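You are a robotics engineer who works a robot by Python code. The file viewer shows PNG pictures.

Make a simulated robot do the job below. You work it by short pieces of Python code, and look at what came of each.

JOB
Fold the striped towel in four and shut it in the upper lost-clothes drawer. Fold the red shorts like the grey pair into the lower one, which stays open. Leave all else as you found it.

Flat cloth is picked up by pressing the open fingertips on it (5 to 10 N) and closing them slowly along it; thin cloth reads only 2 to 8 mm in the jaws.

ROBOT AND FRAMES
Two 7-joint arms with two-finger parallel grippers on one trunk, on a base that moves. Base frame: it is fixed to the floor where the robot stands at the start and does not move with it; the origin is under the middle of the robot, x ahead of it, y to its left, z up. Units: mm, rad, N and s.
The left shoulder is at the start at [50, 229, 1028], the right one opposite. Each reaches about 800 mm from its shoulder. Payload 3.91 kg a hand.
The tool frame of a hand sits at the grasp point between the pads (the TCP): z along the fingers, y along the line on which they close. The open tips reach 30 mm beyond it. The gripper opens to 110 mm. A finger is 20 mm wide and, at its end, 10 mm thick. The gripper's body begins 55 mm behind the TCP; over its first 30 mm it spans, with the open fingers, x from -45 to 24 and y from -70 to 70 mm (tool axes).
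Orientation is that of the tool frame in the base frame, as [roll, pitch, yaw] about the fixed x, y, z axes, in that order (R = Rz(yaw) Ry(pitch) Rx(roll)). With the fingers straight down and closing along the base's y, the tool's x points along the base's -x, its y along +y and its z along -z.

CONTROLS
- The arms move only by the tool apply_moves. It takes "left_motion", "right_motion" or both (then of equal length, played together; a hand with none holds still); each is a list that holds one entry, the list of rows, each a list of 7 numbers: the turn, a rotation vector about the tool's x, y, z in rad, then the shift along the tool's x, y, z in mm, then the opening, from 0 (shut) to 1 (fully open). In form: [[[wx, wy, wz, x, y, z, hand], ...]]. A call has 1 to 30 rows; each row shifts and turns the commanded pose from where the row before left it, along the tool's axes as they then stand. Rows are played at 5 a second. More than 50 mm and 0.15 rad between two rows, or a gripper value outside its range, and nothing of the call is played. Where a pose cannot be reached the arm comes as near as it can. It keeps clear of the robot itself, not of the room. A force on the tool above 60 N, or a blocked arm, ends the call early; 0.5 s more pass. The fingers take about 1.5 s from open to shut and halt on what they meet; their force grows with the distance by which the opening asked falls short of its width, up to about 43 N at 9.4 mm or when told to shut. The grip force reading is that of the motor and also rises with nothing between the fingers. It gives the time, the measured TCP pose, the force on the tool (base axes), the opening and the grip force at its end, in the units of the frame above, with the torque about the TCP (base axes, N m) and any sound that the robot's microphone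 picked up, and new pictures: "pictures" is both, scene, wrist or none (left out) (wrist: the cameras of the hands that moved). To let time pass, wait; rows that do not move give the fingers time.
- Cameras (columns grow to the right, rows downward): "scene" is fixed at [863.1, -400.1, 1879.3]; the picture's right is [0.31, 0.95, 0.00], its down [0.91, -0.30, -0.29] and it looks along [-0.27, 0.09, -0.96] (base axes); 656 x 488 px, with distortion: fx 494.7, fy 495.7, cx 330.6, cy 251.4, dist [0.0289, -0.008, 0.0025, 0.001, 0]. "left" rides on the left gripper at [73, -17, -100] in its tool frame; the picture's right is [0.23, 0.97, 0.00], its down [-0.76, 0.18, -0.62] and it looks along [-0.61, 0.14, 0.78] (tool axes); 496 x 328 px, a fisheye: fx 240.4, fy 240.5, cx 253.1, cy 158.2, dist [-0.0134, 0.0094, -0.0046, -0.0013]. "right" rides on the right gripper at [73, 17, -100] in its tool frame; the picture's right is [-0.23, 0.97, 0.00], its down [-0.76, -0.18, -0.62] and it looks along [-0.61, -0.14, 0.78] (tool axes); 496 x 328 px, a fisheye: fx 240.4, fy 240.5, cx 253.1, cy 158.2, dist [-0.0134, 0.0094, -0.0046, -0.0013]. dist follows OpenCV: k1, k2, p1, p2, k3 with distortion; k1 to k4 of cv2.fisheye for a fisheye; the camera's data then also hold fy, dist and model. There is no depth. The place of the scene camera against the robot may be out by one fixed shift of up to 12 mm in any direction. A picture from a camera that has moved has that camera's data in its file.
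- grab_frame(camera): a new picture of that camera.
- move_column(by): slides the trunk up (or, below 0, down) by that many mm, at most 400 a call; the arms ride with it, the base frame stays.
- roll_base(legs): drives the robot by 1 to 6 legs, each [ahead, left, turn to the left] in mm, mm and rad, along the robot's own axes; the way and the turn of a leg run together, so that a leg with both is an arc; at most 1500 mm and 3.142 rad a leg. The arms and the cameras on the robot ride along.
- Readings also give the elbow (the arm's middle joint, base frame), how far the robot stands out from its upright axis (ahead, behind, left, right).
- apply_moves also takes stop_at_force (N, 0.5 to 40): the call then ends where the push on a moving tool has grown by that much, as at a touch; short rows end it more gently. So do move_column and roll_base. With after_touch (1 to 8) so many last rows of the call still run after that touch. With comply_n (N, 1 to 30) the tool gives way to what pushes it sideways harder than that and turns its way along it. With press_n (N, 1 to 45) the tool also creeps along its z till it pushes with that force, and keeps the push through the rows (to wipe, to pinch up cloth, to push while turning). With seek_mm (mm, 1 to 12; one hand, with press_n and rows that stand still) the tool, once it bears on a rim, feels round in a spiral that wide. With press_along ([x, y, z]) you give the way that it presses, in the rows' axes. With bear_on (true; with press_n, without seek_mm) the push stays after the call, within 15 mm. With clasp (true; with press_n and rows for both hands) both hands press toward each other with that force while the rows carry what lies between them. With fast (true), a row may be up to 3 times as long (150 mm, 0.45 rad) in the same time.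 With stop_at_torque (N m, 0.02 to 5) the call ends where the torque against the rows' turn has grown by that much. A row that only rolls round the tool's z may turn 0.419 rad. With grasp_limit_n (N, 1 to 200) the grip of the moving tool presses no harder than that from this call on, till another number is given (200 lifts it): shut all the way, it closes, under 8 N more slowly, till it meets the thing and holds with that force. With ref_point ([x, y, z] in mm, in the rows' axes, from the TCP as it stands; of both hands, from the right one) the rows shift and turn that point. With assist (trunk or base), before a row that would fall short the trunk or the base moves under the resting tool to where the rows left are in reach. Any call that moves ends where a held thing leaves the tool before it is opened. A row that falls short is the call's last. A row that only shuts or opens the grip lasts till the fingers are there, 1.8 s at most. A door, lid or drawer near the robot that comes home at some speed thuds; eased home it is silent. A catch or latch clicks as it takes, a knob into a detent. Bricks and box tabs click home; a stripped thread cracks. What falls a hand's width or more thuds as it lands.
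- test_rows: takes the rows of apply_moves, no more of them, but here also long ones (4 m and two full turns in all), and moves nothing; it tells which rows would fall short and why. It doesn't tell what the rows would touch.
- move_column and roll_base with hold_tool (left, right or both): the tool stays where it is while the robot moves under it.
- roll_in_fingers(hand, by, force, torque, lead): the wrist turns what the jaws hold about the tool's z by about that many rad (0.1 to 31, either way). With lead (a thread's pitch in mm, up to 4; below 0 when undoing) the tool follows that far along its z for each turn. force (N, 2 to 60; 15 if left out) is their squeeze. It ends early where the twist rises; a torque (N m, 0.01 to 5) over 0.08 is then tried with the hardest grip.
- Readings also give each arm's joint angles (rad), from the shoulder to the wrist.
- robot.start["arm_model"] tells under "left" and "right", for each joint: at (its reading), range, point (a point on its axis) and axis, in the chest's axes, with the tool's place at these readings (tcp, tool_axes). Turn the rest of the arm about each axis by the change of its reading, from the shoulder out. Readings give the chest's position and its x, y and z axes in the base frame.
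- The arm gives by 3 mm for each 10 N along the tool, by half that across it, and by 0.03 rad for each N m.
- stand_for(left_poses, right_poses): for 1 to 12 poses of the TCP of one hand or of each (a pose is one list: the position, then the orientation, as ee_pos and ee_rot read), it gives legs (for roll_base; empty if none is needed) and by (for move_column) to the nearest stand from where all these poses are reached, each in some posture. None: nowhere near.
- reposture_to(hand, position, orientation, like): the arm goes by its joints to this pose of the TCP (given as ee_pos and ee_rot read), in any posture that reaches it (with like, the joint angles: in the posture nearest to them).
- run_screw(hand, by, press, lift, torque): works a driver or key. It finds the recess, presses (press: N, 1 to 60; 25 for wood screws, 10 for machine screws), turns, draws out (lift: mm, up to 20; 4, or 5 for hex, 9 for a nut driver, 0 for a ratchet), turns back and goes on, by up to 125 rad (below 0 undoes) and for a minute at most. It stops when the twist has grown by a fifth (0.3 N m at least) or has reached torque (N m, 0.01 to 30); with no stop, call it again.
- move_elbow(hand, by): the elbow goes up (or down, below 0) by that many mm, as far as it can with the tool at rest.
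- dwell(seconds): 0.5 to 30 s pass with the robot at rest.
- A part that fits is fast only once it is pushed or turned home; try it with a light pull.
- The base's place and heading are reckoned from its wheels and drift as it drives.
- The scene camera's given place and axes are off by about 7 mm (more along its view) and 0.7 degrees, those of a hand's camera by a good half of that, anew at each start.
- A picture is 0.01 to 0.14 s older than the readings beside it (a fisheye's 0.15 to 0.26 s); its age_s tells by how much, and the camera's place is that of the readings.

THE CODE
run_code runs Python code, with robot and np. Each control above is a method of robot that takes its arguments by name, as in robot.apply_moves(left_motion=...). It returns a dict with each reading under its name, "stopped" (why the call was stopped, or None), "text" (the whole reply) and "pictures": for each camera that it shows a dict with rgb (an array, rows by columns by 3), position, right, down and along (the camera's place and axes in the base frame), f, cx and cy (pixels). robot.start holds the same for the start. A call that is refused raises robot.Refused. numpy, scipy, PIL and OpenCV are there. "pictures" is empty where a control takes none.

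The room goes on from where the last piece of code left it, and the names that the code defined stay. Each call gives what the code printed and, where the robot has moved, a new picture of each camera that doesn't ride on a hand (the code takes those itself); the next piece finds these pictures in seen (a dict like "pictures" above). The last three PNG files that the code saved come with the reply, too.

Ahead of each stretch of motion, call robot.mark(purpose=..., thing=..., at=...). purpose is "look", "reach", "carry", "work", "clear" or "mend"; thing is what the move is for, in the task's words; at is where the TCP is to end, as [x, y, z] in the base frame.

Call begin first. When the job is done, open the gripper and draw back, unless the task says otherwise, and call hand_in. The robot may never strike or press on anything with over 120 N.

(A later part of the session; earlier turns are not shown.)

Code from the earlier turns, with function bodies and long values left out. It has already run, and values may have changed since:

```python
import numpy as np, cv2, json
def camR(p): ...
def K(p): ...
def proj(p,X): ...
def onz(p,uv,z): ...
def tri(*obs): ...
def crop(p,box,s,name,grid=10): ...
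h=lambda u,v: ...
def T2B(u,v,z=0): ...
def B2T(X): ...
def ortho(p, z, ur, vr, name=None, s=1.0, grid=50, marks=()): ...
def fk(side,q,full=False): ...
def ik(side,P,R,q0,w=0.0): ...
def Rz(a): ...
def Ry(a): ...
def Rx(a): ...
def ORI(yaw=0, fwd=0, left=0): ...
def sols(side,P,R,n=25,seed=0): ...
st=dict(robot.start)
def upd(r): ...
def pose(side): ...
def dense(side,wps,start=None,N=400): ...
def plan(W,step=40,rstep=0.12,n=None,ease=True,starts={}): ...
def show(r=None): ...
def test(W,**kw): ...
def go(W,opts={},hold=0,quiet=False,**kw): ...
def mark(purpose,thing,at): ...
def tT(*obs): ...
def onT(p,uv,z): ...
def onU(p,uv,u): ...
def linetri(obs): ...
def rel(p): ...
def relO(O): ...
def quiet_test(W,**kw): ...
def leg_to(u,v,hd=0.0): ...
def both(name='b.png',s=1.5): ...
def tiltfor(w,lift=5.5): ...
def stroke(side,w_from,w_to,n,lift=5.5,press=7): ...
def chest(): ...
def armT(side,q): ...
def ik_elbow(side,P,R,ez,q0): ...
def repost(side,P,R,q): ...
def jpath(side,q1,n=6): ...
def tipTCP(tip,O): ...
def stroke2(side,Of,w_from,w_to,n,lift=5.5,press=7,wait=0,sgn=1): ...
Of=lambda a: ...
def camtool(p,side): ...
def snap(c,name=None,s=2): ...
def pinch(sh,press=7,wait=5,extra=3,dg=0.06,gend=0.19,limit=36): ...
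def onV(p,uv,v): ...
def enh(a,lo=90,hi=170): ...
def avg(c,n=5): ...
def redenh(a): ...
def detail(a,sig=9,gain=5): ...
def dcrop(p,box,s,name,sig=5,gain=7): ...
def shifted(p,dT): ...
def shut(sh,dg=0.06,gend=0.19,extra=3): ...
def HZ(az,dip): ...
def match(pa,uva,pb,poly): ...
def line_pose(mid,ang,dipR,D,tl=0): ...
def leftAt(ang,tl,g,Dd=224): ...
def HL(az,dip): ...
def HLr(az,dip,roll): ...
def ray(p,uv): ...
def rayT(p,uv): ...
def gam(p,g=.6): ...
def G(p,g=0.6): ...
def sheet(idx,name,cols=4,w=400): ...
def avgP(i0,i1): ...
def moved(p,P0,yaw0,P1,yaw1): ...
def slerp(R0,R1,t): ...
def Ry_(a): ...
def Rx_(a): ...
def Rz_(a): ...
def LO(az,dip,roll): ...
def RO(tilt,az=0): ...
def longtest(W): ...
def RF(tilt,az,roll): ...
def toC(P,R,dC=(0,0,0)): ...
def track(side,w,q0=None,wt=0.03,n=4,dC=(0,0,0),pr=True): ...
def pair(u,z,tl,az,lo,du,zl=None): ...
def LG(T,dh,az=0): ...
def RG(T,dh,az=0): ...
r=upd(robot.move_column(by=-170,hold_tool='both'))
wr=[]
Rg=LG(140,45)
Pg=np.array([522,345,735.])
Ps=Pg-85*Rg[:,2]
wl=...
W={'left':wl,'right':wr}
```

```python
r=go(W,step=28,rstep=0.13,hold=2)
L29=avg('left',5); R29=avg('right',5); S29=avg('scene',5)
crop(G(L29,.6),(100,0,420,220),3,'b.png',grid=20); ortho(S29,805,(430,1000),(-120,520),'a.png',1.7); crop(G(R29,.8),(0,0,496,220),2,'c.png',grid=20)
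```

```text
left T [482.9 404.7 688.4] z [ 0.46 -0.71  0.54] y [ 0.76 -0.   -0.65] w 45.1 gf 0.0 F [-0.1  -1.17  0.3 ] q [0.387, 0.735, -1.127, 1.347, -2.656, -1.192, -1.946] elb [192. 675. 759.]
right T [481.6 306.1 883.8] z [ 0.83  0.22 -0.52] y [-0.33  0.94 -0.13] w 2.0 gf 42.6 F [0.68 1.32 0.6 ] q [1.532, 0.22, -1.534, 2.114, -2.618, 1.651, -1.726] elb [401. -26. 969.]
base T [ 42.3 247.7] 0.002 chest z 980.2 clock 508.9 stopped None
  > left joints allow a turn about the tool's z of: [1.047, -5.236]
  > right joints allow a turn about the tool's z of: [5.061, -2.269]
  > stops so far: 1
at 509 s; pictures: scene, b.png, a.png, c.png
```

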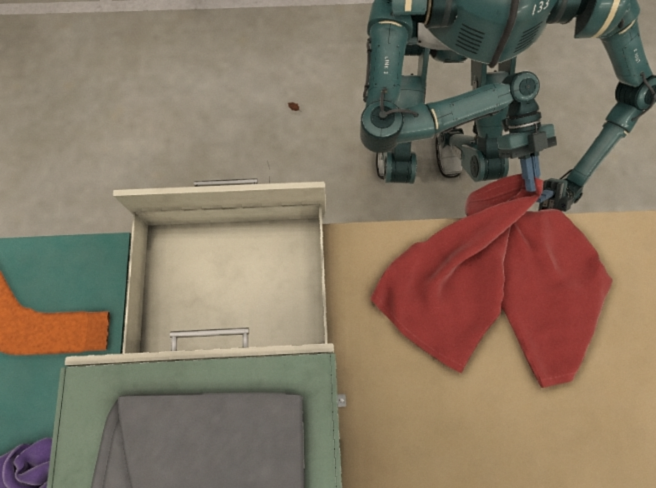

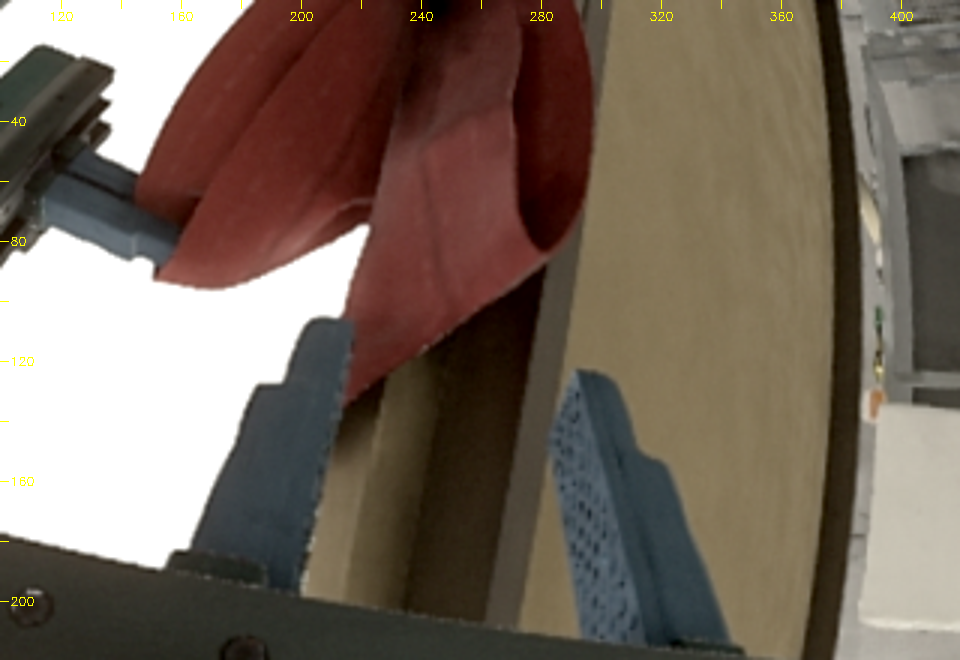

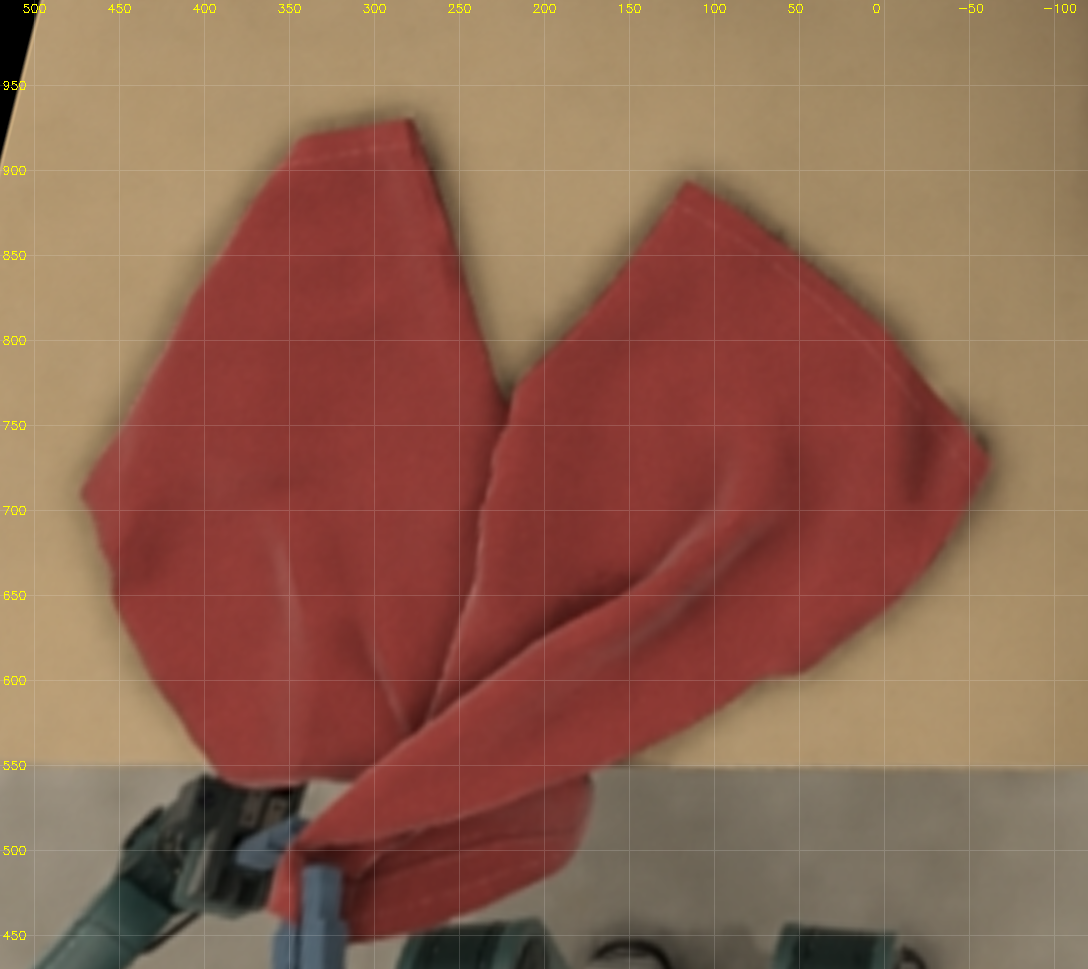

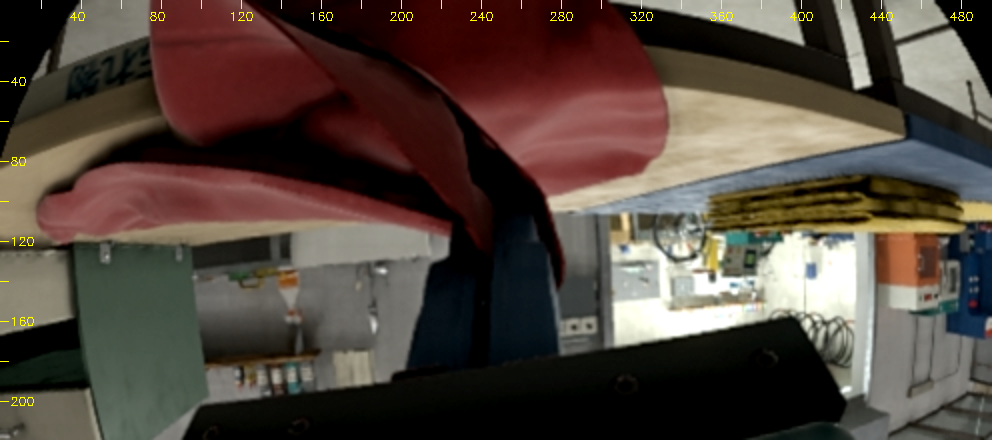

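```python
o,dv=rayT(L29,(281,83)); print(o,dv)
for u in [520,530,540,550]:
    t=(u-o[0])/dv[0]; print(u,np.round(o+t*dv))
for uv in [(272,50),(272,10),(296,50),(250,105),(243,60),(215,133)]:
    o,dv=rayT(L29,uv); print(uv,[np.round(o+(u-o[0])/dv[0]*dv) for u in (525,535)])
# table edge, underside, frame
for nm,uv in [('top edge',(207,165)),('top edge',(202,198)),('low edge',(222,160)),('low edge',(216,198)),('frame a',(242,160)),('frame b',(272,160)),('frame c',(284,160))]:
    o,dv=rayT(L29,uv); print(nm,[np.round(o+(z-o[2])/dv[2]*dv) for z in (801,776,746)])
print('R edge',[onT(R29,uv,801) for uv in [(400,52),(450,66),(340,42)]],[onT(R29,uv,776) for uv in [(400,38),(450,54),(340,27)]])
dcrop(L29,(130,0,320,150),6,'a.png',sig=5,gain=5)
```

```text
[390.59 419.99 606.72] [ 0.71 -0.44  0.55]
520 [520. 340. 707.]
530 [530. 334. 715.]
540 [540. 328. 722.]
550 [550. 322. 730.]
(272, 50) [array([525., 301., 725.]), array([535., 293., 734.])]
(272, 10) [array([525., 248., 734.]), array([535., 235., 744.])]
(296, 50) [array([525., 308., 700.]), array([535., 300., 707.])]
(250, 105) [array([525., 353., 740.]), array([535., 348., 749.])]
(243, 60) [array([525., 303., 760.]), array([535., 294., 771.])]
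(215, 133) [array([525., 376., 778.]), array([535., 372., 790.])]
top edge [array([541., 404., 801.]), array([522., 406., 776.]), array([498., 409., 746.])]
top edge [array([542., 438., 801.]), array([522., 436., 776.]), array([499., 433., 746.])]
low edge [array([560., 395., 801.]), array([538., 398., 776.]), array([512., 402., 746.])]
low edge [array([561., 436., 801.]), array([539., 434., 776.]), array([513., 432., 746.])]
frame a [array([590., 389., 801.]), array([564., 393., 776.]), array([534., 398., 746.])]
frame b [array([647., 377., 801.]), array([614., 383., 776.]), array([575., 389., 746.])]
frame c [array([676., 372., 801.]), array([639., 378., 776.]), array([595., 385., 746.])]
R edge [array([531.4, 480.8, 801. ]), array([530., 587., 801.]), array([535.3, 404.3, 801. ])] [array([546.9, 503.3, 776. ]), array([543.4, 617.5, 776. ]), array([553.8, 420. , 776. ])]
at 509 s; pictures: a.png
```

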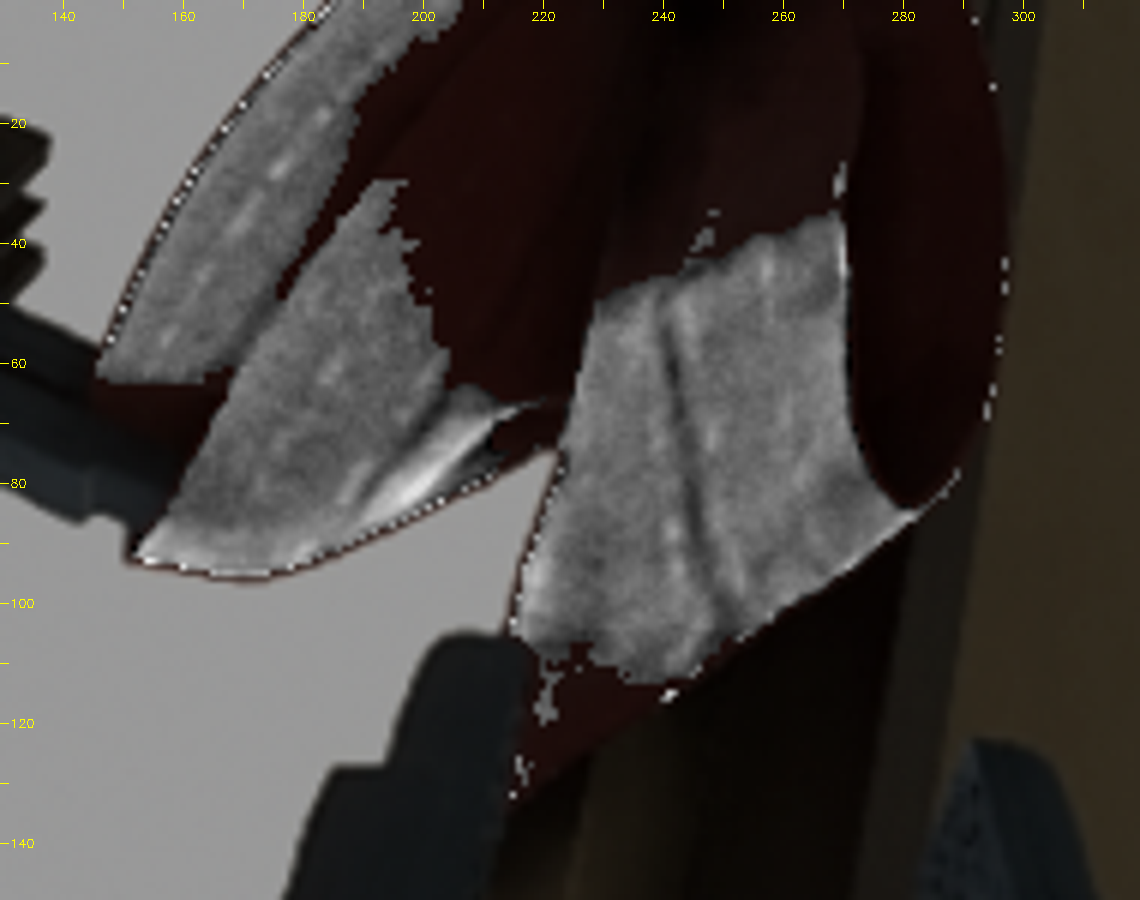

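```python
PLn,RLn=pose('left')
for tl,az,ro in [(95,10,170),(95,10,150),(105,15,170),(85,15,150),(110,25,160)]:
    wr=[(np.array([474,340,835.]),RF((60+tl)/2-5,15,(99+ro)/2),0),(np.array([476,352,785.]),RF(tl-10,az,ro-10),0),(np.array([492,345,742.]),RF(tl,az,ro),0)]
    for back in [0,35]:
        W={'right':wr,'left':[(PLn-back*RLn[:,2]*f,RLn,.4) for f in (.4,.8,1)]}
        print(tl,az,ro,back,quiet_test(W,step=20,rstep=0.13)[1][:160])
```

```text
95 10 170 0 right hand would fall short: row 13, 14 (row 13: joint 2, 5 at its end (1 is at the shoulder); short by 14.0 mm and 0.07 rad; another posture of the arm reaches
95 10 170 35 right hand would fall short: row 13, 14 (row 13: joint 2, 5 at its end (1 is at the shoulder); short by 14.0 mm and 0.07 rad; another posture of the arm reaches
95 10 150 0 right hand would fall short: row 10, 11 (row 10: joint 2, 5 at its end (1 is at the shoulder); short by 14.0 mm and 0.07 rad; another posture of the arm reaches
95 10 150 35 right hand would fall short: row 10, 11 (row 10: joint 2, 5 at its end (1 is at the shoulder); short by 14.0 mm and 0.07 rad; another posture of the arm reaches
105 15 170 0 right hand would fall short: row 11, 12, 13, 14, 15 (row 11: joint 2, 5 at its end (1 is at the shoulder); short by 3.0 mm and 0.017 rad; another posture of the
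105 15 170 35 right hand would fall short: row 11, 12, 13, 14, 15 (row 11: joint 2, 5 at its end (1 is at the shoulder); short by 3.0 mm and 0.017 rad; another posture of the
85 15 150 0 every row is in reach
85 15 150 35 every row is in reach
110 25 160 0 right hand would fall short: row 9, 10, 11, 12, 13, 14 (row 9: joint 2, 5 at its end (1 is at the shoulder); short by 6.0 mm and 0.052 rad; another posture of t
110 25 160 35 right hand would fall short: row 9, 10, 11, 12, 13, 14 (row 9: joint 2, 5 at its end (1 is at the shoulder); short by 6.0 mm and 0.052 rad; another posture of t
at 509 s; pictures: scene
```

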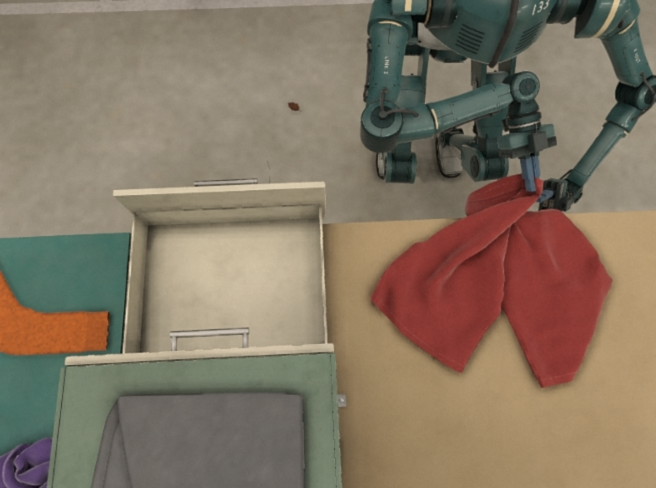

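```python
wr=[(np.array([476,338,842.]),RF(68,15,125),0),(np.array([478,348,798.]),RF(77,15,140),0),(np.array([489,345,763.]),RF(85,15,152),0)]
W={'right':wr}
t=quiet_test(W,step=18,rstep=0.12); print(t)
if 'every row' in t[1]:
    mark('work','red shorts',(489,345,763))
    r=go(W,step=18,rstep=0.12,hold=2)
    L30=avg('left',5); R30=avg('right',5); S30=avg('scene',5)
    crop(G(L30,.6),(100,0,420,220),3,'b.png',grid=20); ortho(S30,805,(430,1000),(-120,520),'a.png',1.7); crop(G(R30,.7),(0,0,496,220),2,'c.png',grid=20)
```

```text
(11, 'every row is in reach')
left T [482.8 404.7 688.4] z [ 0.45 -0.71  0.54] y [ 0.76 -0.   -0.65] w 45.1 gf 0.1 F [-0.05 -1.36  0.2 ] q [0.386, 0.738, -1.126, 1.354, -2.655, -1.187, -1.946] elb [192. 676. 758.]
right T [488.5 344.9 763.1] z [ 0.96  0.26 -0.09] y [-0.2   0.44 -0.88] w 2.0 gf 42.7 F [0.58 1.3  1.6 ] q [1.819, -0.379, -2.468, 1.848, -2.861, 1.648, -1.618] elb [ 372.  149. 1033.]
base T [ 42.3 247.7] 0.002 chest z 978.9 clock 511.7 stopped None
  > right joints allow a turn about the tool's z of: [4.538, -1.396]
  > stops so far: 1
at 512 s; pictures: scene, b.png, a.png, c.png
```

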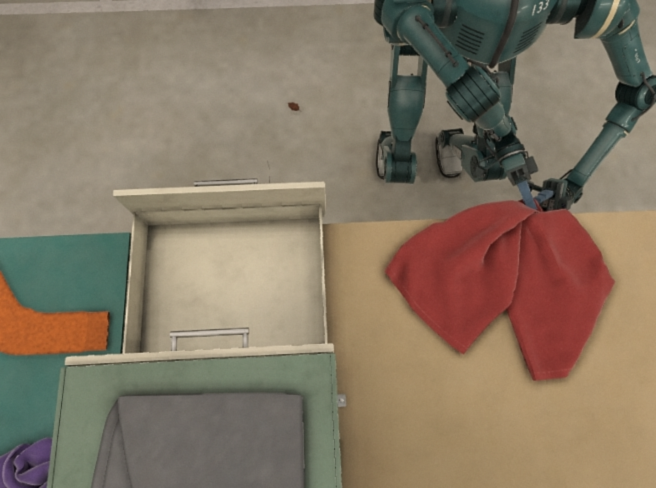

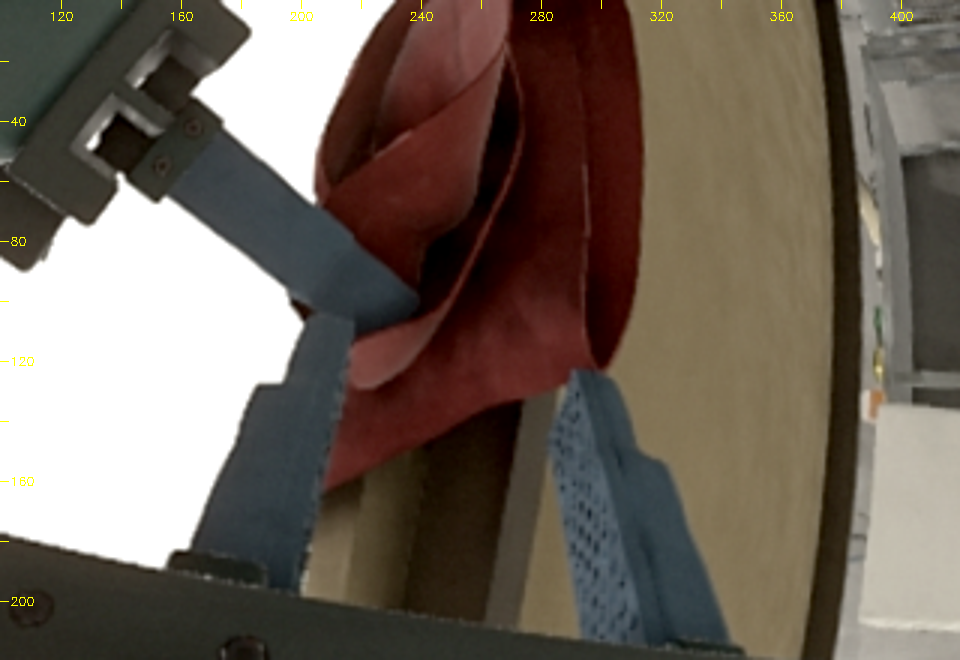

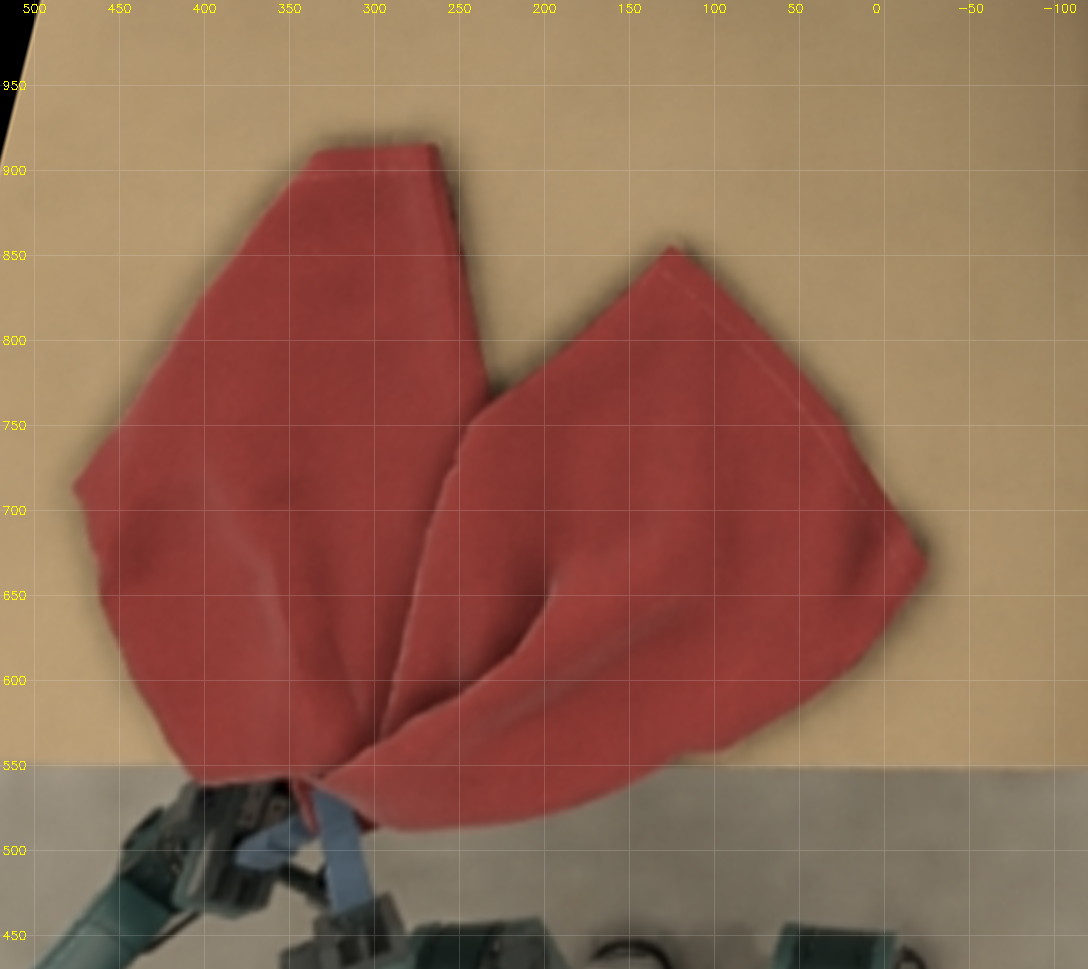

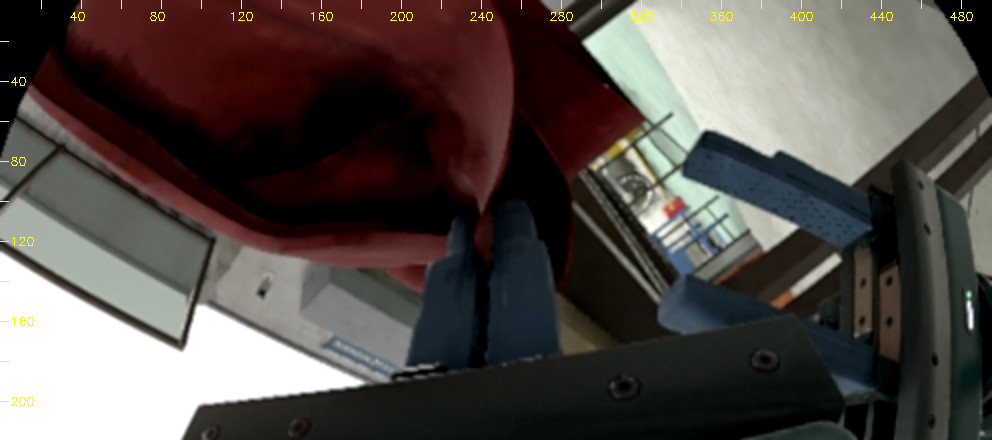

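```python
crop(G(R30,.5),(200,0,400,160),5,'a.png')
dcrop(L30,(180,0,340,180),5,'b.png',sig=5,gain=5)
print('corner',tT((L30,(299,122)),(R30,(321,58))))
print('side',match(R30,(288,85),L30,[(299,122),(262,136),(210,163)]))
print('loop',match(L30,(220,128),R30,[(284,85),(283,120),(281,140)]))
print('outer edge',match(L30,(294,70),R30,[(321,58),(300,25),(282,0)]))
```

```text
corner (array([538.9, 365.3, 699.4]), [0.4, 0.4])
side (array([545.4, 371.4, 731.1]), [0.0, 0.0], (np.float64(269.3), np.float64(133.3)))
loop (array([511.2, 376.1, 755. ]), [0.0, 0.0], (np.float64(281.4), np.float64(136.4)))
outer edge (array([525.9, 326.6, 700.7]), [0.0, 0.0], (np.float64(298.3), np.float64(22.6)))
at 512 s; pictures: a.png, b.png
```

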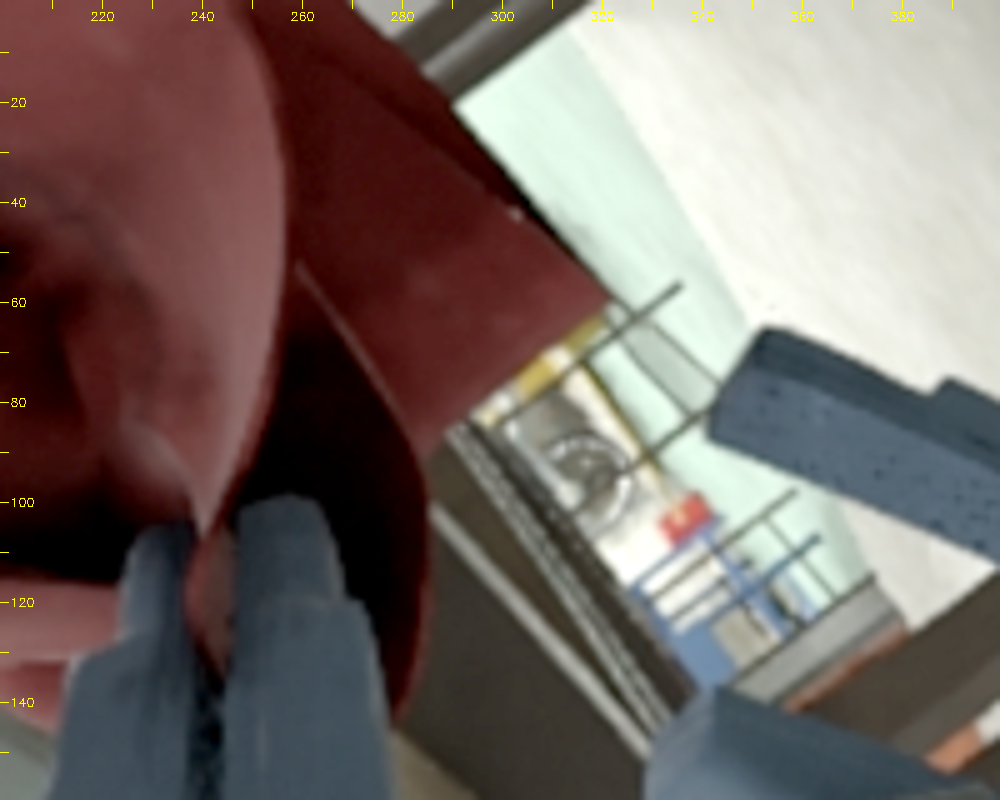

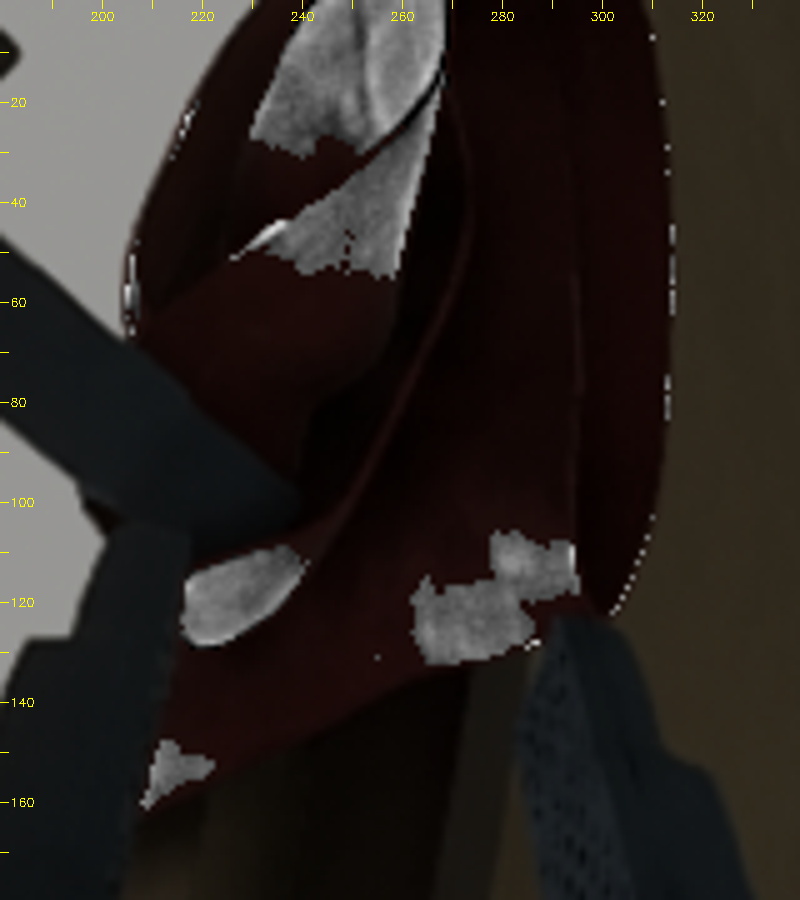

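```python
for T,dh in [(165,50),(155,50),(170,60),(160,35)]:
    Rg=LG(T,dh); Pg=np.array([538,357,706.])
    W={'left':[(Pg-62*Rg[:,2],Rg,.36),(Pg,Rg,.36)]}
    PRn,RRn=pose('right')
    W2=dict(W); W2['right']=[(PRn+np.array([-10,5,6]),RF(79,15,150),0),(PRn+np.array([-18,10,12]),RF(72,15,148),0)]
    print(T,dh,np.round(Rg[:,2],2),quiet_test(W,step=14,rstep=0.1)[1][:120],'|',quiet_test(W2,step=14,rstep=0.1)[1][:120])
```

```text
165 50 [ 0.2  -0.64  0.74] every row is in reach | every row is in reach
155 50 [ 0.32 -0.64  0.69] every row is in reach | every row is in reach
170 60 [ 0.15 -0.5   0.85] left hand would fall short: row 7, 8 (row 7: joint 6 at its end (1 is at the shoulder); short by 5.0 mm and 0.087 rad; a | left hand would fall short: row 7, 8 (row 7: joint 6 at its end (1 is at the shoulder); short by 5.0 mm and 0.087 rad; a
160 35 [ 0.2  -0.82  0.54] every row is in reach | every row is in reach
at 512 s; pictures: scene
```

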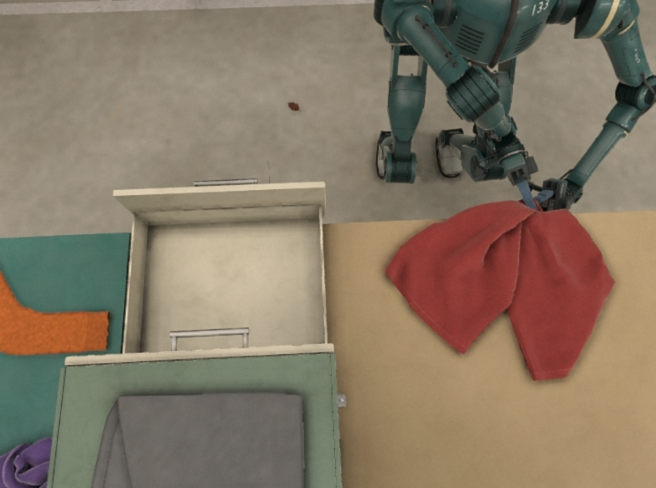

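```python
Rg=LG(160,50); Pg=np.array([535,358,704.])
W={'left':[(Pg-62*Rg[:,2],Rg,.38),(Pg,Rg,.38)]}
t=quiet_test(W,step=14,rstep=0.1); print(t)
mark('reach','red shorts',Pg)
r=go(W,step=14,rstep=0.1,hold=1)
L31=avg('left',4); R31=avg('right',4)
crop(G(L31,.5),(100,0,420,220),3,'b.png',grid=20); crop(G(R31,.5),(180,0,460,200),4,'c.png',grid=20)
```

```text
(11, 'every row is in reach')
left T [535.2 358.2 703.9] z [ 0.27 -0.64  0.72] y [ 0.94  0.01 -0.34] w 42.1 gf 0.0 F [-0.03 -1.04 -0.3 ] q [0.691, 0.428, -1.408, 0.88, -2.517, -1.557, -2.157] elb [280. 591. 758.]
right T [488.5 345.  763.1] z [ 0.96  0.26 -0.09] y [-0.2   0.43 -0.88] w 2.0 gf 42.7 F [0.62 1.52 2.  ] q [1.817, -0.38, -2.471, 1.847, -2.861, 1.646, -1.618] elb [ 372.  150. 1034.]
base T [ 42.3 247.7] 0.002 chest z 980.0 clock 514.5 stopped None
  > left joints allow a turn about the tool's z of: [0.873, -5.236]
  > stops so far: 1
at 515 s; pictures: scene, b.png, c.png
```

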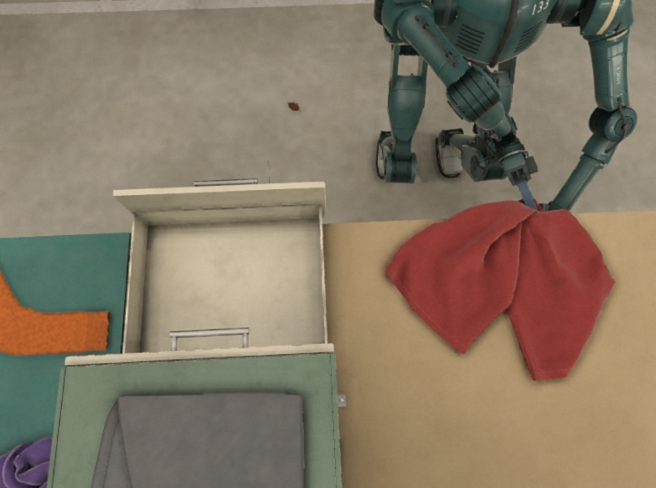

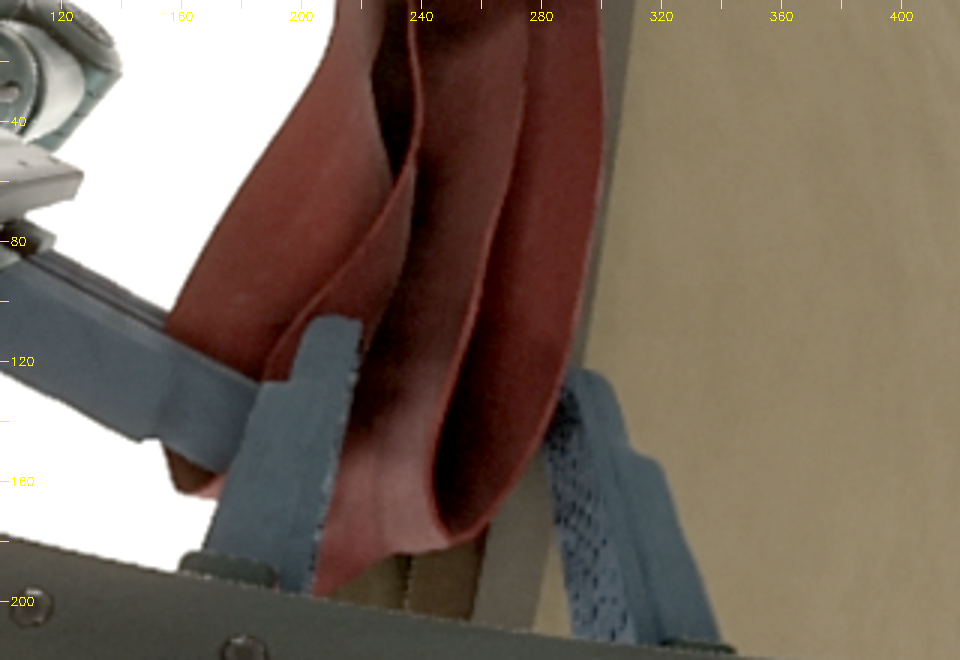

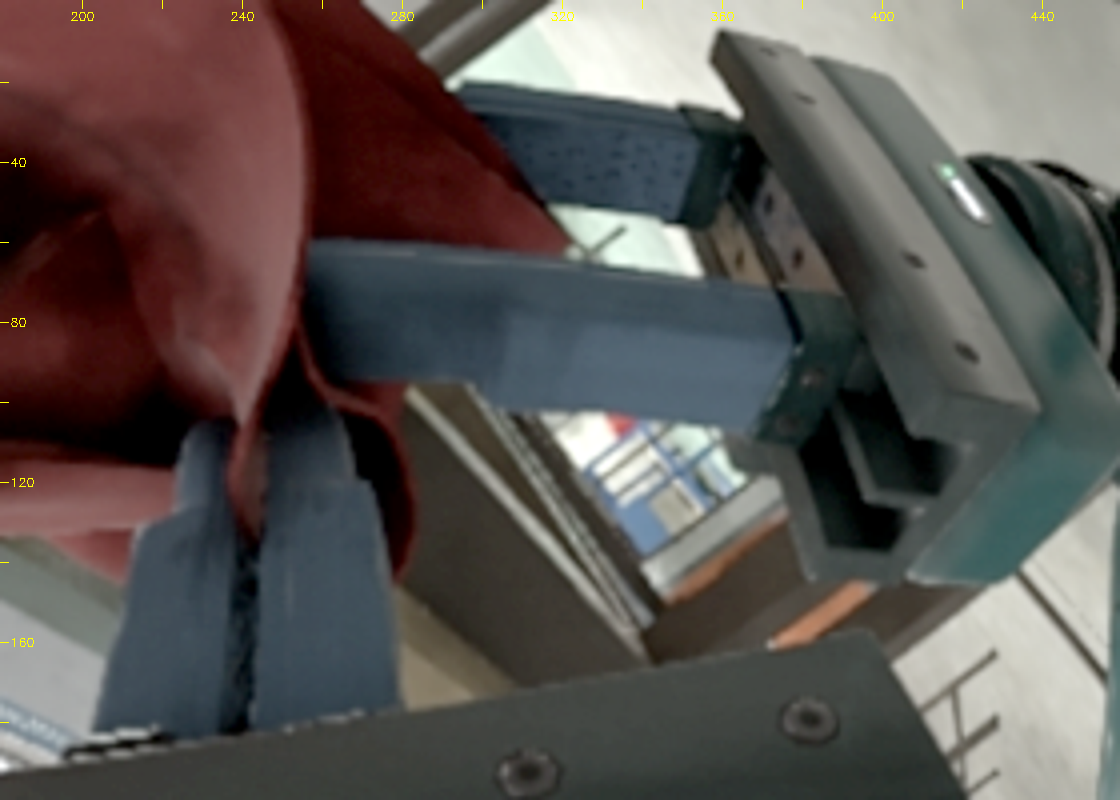

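```python
PRn,RRn=pose('right'); PLn,RLn=pose('left')
for Pr,tl,az,ro in [((495,372,735),80,30,155),((495,372,738),72,30,150),((492,368,738),75,20,150),((497,370,740),70,40,150),((497,370,742),62,25,140)]:
    Pr=np.array(Pr,float); Rr=RF(tl,az,ro)
    W={'left':[(PLn+np.array([-8,0,0]),RLn,.62),(PLn+np.array([-8,0,0]),RLn,.62)],'right':[(PRn+(Pr-PRn)*np.array([.4,.6,0]),slerp(RRn,Rr,.6),0),(Pr,Rr,0)]}
    print(Pr,tl,az,ro,quiet_test(W,step=10,rstep=0.08)[1][:170])
```

```text
[495. 372. 735.] 80 30 155 right hand would fall short: row 3, 5, 6 (row 3: joint 2, 5 at its end (1 is at the shoulder); short by 6.0 mm and 0.087 rad; another posture of the arm reaches the last 
[495. 372. 738.] 72 30 150 right hand would fall short: row 5, 6 (row 5: joint 2, 5 at its end (1 is at the shoulder); short by 6.0 mm and 0.035 rad; another posture of the arm reaches the last pos
[492. 368. 738.] 75 20 150 every row is in reach
[497. 370. 740.] 70 40 150 right hand would fall short: row 4, 6, 7, 8 (row 4: joint 2, 5 at its end (1 is at the shoulder); short by 4.0 mm and 0.07 rad; another posture of the arm reaches the las
[497. 370. 742.] 62 25 140 every row is in reach
at 515 s; pictures: scene
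```

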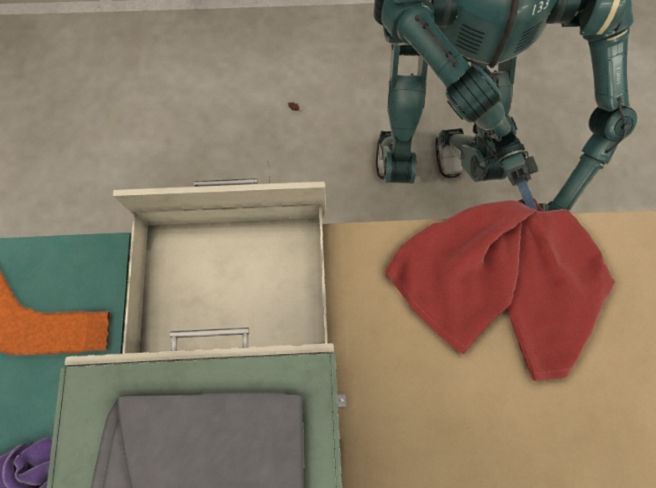

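```python
from scipy.spatial import cKDTree
def box(x,y,z,s=5):
    g=[np.linspace(a,b,max(2,int(np.ceil((b-a)/s))+1)) for a,b in (x,y,z)]
    X=np.stack(np.meshgrid(*g,indexing='ij'),-1); m=np.zeros(X.shape[:3],bool); m[[0,-1]]=True; m[:,[0,-1]]=True; m[:,:,[0,-1]]=True
    return X[m]
def hand(side,P,R,w):
    cy=-17 if side=='left' else 17
    parts={'f+':np.vstack([box((-10,10),(w/2,w/2+10),(5,30)),box((-10,10),(w/2,w/2+16),(-55,5))]),'f-':np.vstack([box((-10,10),(-w/2-10,-w/2),(5,30)),box((-10,10),(-w/2-16,-w/2),(-55,5))]),
           'body':box((-45,24),(-70,70),(-110,-55)),'cam':box((55,95),(cy-20,cy+20),(-125,-85)),'wrist':box((-42,42),(-42,42),(-230,-110),8)}
    return {k:np.array(P)+v@R.T for k,v in parts.items()}
def clear(A,B):
    out=[]
    for ka,a in A.items():
        t=cKDTree(a)
        for kb,b in B.items(): out.append((round(float(t.query(b)[0].min()),1),ka,kb))
    return sorted(out)[:3]
HLn=hand('left',PLn+np.array([-8,0,0]),RLn,68)
print('now',clear(hand('left',PLn,RLn,42),hand('right',PRn,RRn,2)))
for Pr,tl,az,ro in [((492,368,738),75,20,150),((497,370,742),62,25,140),((498,378,742),62,20,140),((498,382,745),55,15,130),((500,385,745),60,10,140)]:
    print(Pr,tl,az,ro,clear(HLn,hand('right',Pr,RF(tl,az,ro),2)))
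```

```text
now [(4.9, 'f-', 'f+'), (15.2, 'f-', 'f-'), (43.9, 'body', 'body')]
(492, 368, 738) 75 20 150 [(0.6, 'f-', 'f+'), (2.9, 'f-', 'f-'), (28.7, 'body', 'body')]
(497, 370, 742) 62 25 140 [(2.0, 'f-', 'f+'), (5.5, 'f-', 'f-'), (41.2, 'f-', 'body')]
(498, 378, 742) 62 20 140 [(8.7, 'f-', 'f+'), (11.8, 'f-', 'f-'), (41.0, 'body', 'f+')]
(498, 382, 745) 55 15 130 [(16.1, 'f-', 'f-'), (16.9, 'f-', 'f+'), (40.6, 'body', 'f+')]
(500, 385, 745) 60 10 140 [(18.4, 'f-', 'f+'), (19.7, 'f-', 'f-'), (38.9, 'body', 'body')]
at 515 s; pictures: none, as the robot has not moved
```

```python
Pr=np.array([499,382,743.]); Rr=RF(60,15,138)
PL2=PLn+np.array([-8,0,-2])
W={'left':[(PL2,RLn,.62),(PL2,RLn,.62),(PL2,RLn,.62)],'right':[(PRn+np.array([5,14,8]),slerp(RRn,Rr,.5),0),(np.array([499,378,762.]),Rr,0),(Pr,Rr,0)]}
print(clear(hand('left',PL2,RLn,68),hand('right',Pr,Rr,2)))
t=quiet_test(W,step=8,rstep=0.08); print(t)
if 'every row' in t[1]:
    mark('work','red shorts',Pr)
    r=go(W,step=8,rstep=0.08,hold=2)
    L32=avg('left',4); R32=avg('right',4); S32=avg('scene',4)
    crop(G(L32,.5),(80,0,400,220),3,'b.png',grid=20); crop(G(R32,.5),(140,0,440,200),4,'c.png',grid=20); ortho(S32,805,(430,1000),(-120,520),'a.png',1.3)
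```

```text
[(15.7, 'f-', 'f+'), (17.0, 'f-', 'f-'), (42.2, 'body', 'f+')]
(11, 'every row is in reach')
left T [527.2 357.9 701.7] z [ 0.27 -0.64  0.72] y [ 0.94  0.01 -0.34] w 68.6 gf 0.1 F [-0.13 -0.66  0.2 ] q [0.677, 0.443, -1.408, 0.916, -2.52, -1.55, -2.176] elb [276. 596. 757.]
right T [499.2 381.7 743.2] z [ 0.84  0.22 -0.5 ] y [-0.53  0.55 -0.65] w 2.0 gf 43.1 F [0.49 0.86 1.7 ] q [1.778, -0.243, -2.206, 1.73, -2.58, 1.265, -1.772] elb [ 387.  112. 1029.]
base T [ 42.3 247.7] 0.002 chest z 979.6 clock 517.3 stopped None
  > left joints allow a turn about the tool's z of: [0.873, -5.236]
  > right joints allow a turn about the tool's z of: [5.061, -1.396]
  > stops so far: 1
at 518 s; pictures: scene, b.png, c.png, a.png
```

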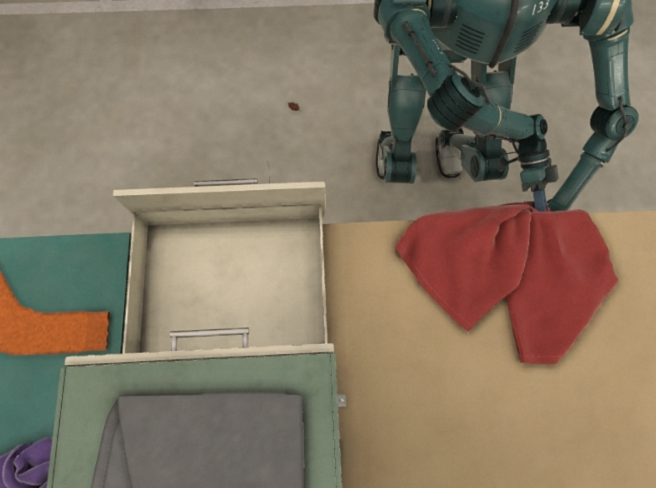

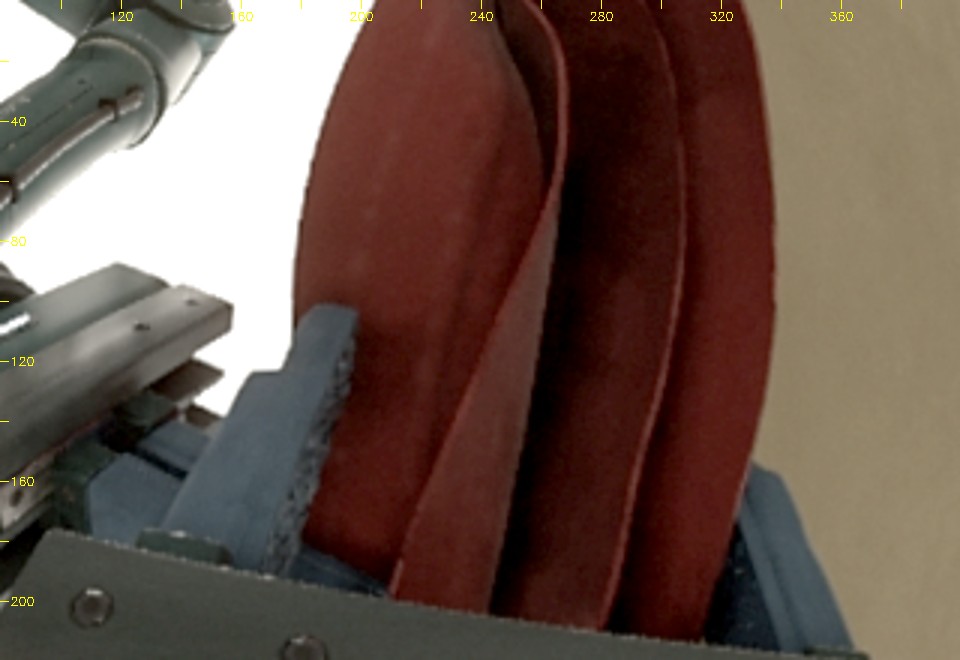

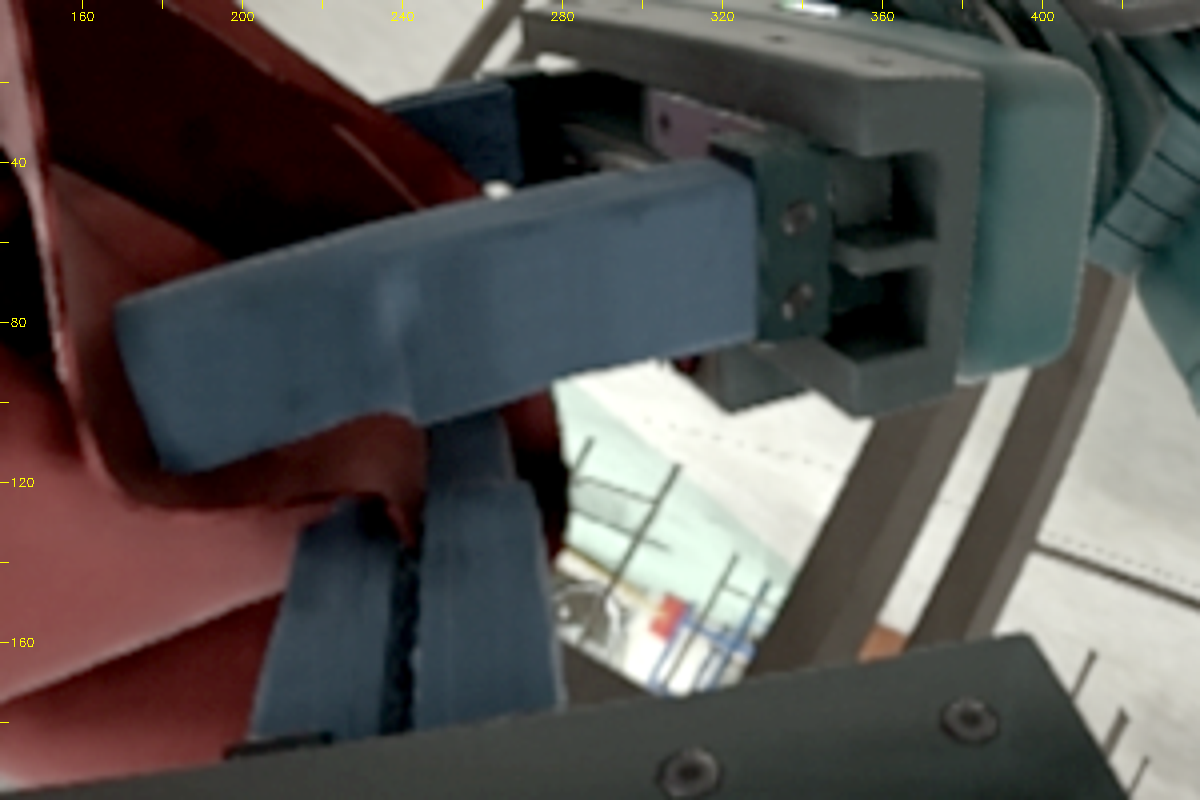

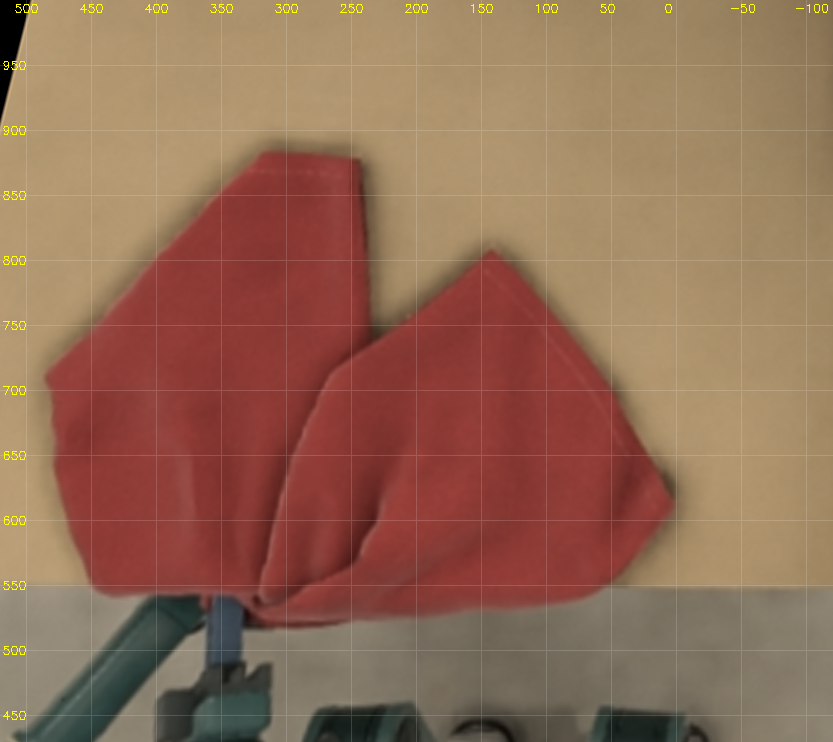

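```python
PLn,RLn=pose('left'); PRn,RRn=pose('right'); HR=hand('right',PRn,RRn,2)
for sh in [(6,0,0),(6,10,0),(6,18,-2),(8,25,-5),(8,18,3)]:
    out=[]
    for f in (0.25,.5,.75,1):
        out.append(clear(hand('left',PLn+np.array(sh)*f,RLn,68-64*f),HR)[0])
    print(sh,out)
print('corner?',[np.round(o+(540-o[0])/d_[0]*d_) for o,d_ in [rayT(R32,(310,92)),rayT(R32,(258,47)),rayT(R32,(205,0))]])
print('edge3',match(R32,(232,38),L32,[(306,70),(302,120),(292,160),(283,205)]))
print('edge4',match(R32,(240,27),L32,[(337,70),(335,130),(325,170),(313,210)]))
print('edge2',match(R32,(175,50),L32,[(266,40),(258,80),(250,140),(243,200)]),match(R32,(175,50),L32,[(266,40),(255,80),(228,150),(211,198)]))
dcrop(R32,(130,0,330,150),6,'a.png',sig=6,gain=5)
```

```text
(6, 0, 0) [(15.9, 'f-', 'f+'), (16.4, 'f-', 'f+'), (16.5, 'f-', 'f+'), (16.8, 'f-', 'f+')]
(6, 10, 0) [(14.0, 'f-', 'f+'), (12.7, 'f-', 'f+'), (10.8, 'f-', 'f+'), (9.2, 'f-', 'f+')]
(6, 18, -2) [(12.9, 'f-', 'f+'), (10.2, 'f-', 'f+'), (7.4, 'f-', 'f+'), (4.5, 'f-', 'f+')]
(8, 25, -5) [(11.7, 'f-', 'f+'), (8.5, 'f-', 'f+'), (4.5, 'f-', 'f+'), (5.5, 'f-', 'f+')]
(8, 18, 3) [(12.0, 'f-', 'f+'), (8.8, 'f-', 'f+'), (5.0, 'f-', 'f+'), (1.6, 'f-', 'f+')]
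corner? [array([540., 433., 682.]), array([540., 373., 683.]), array([540., 325., 679.])]
edge3 (array([541.8, 354.7, 688.7]), [0.0, 0.0], (np.float64(292.1), np.float64(159.6)))
edge4 (array([551.7, 357.9, 674.6]), [0.1, 0.1], (np.float64(324.8), np.float64(170.8)))
edge2 (array([530.6, 326.3, 718.3]), [0.1, 0.1], (np.float64(254.4), np.float64(106.8))) (array([525.1, 325.8, 719.3]), [0.0, 0.0], (np.float64(245.8), np.float64(103.9)))
at 518 s; pictures: a.png
```

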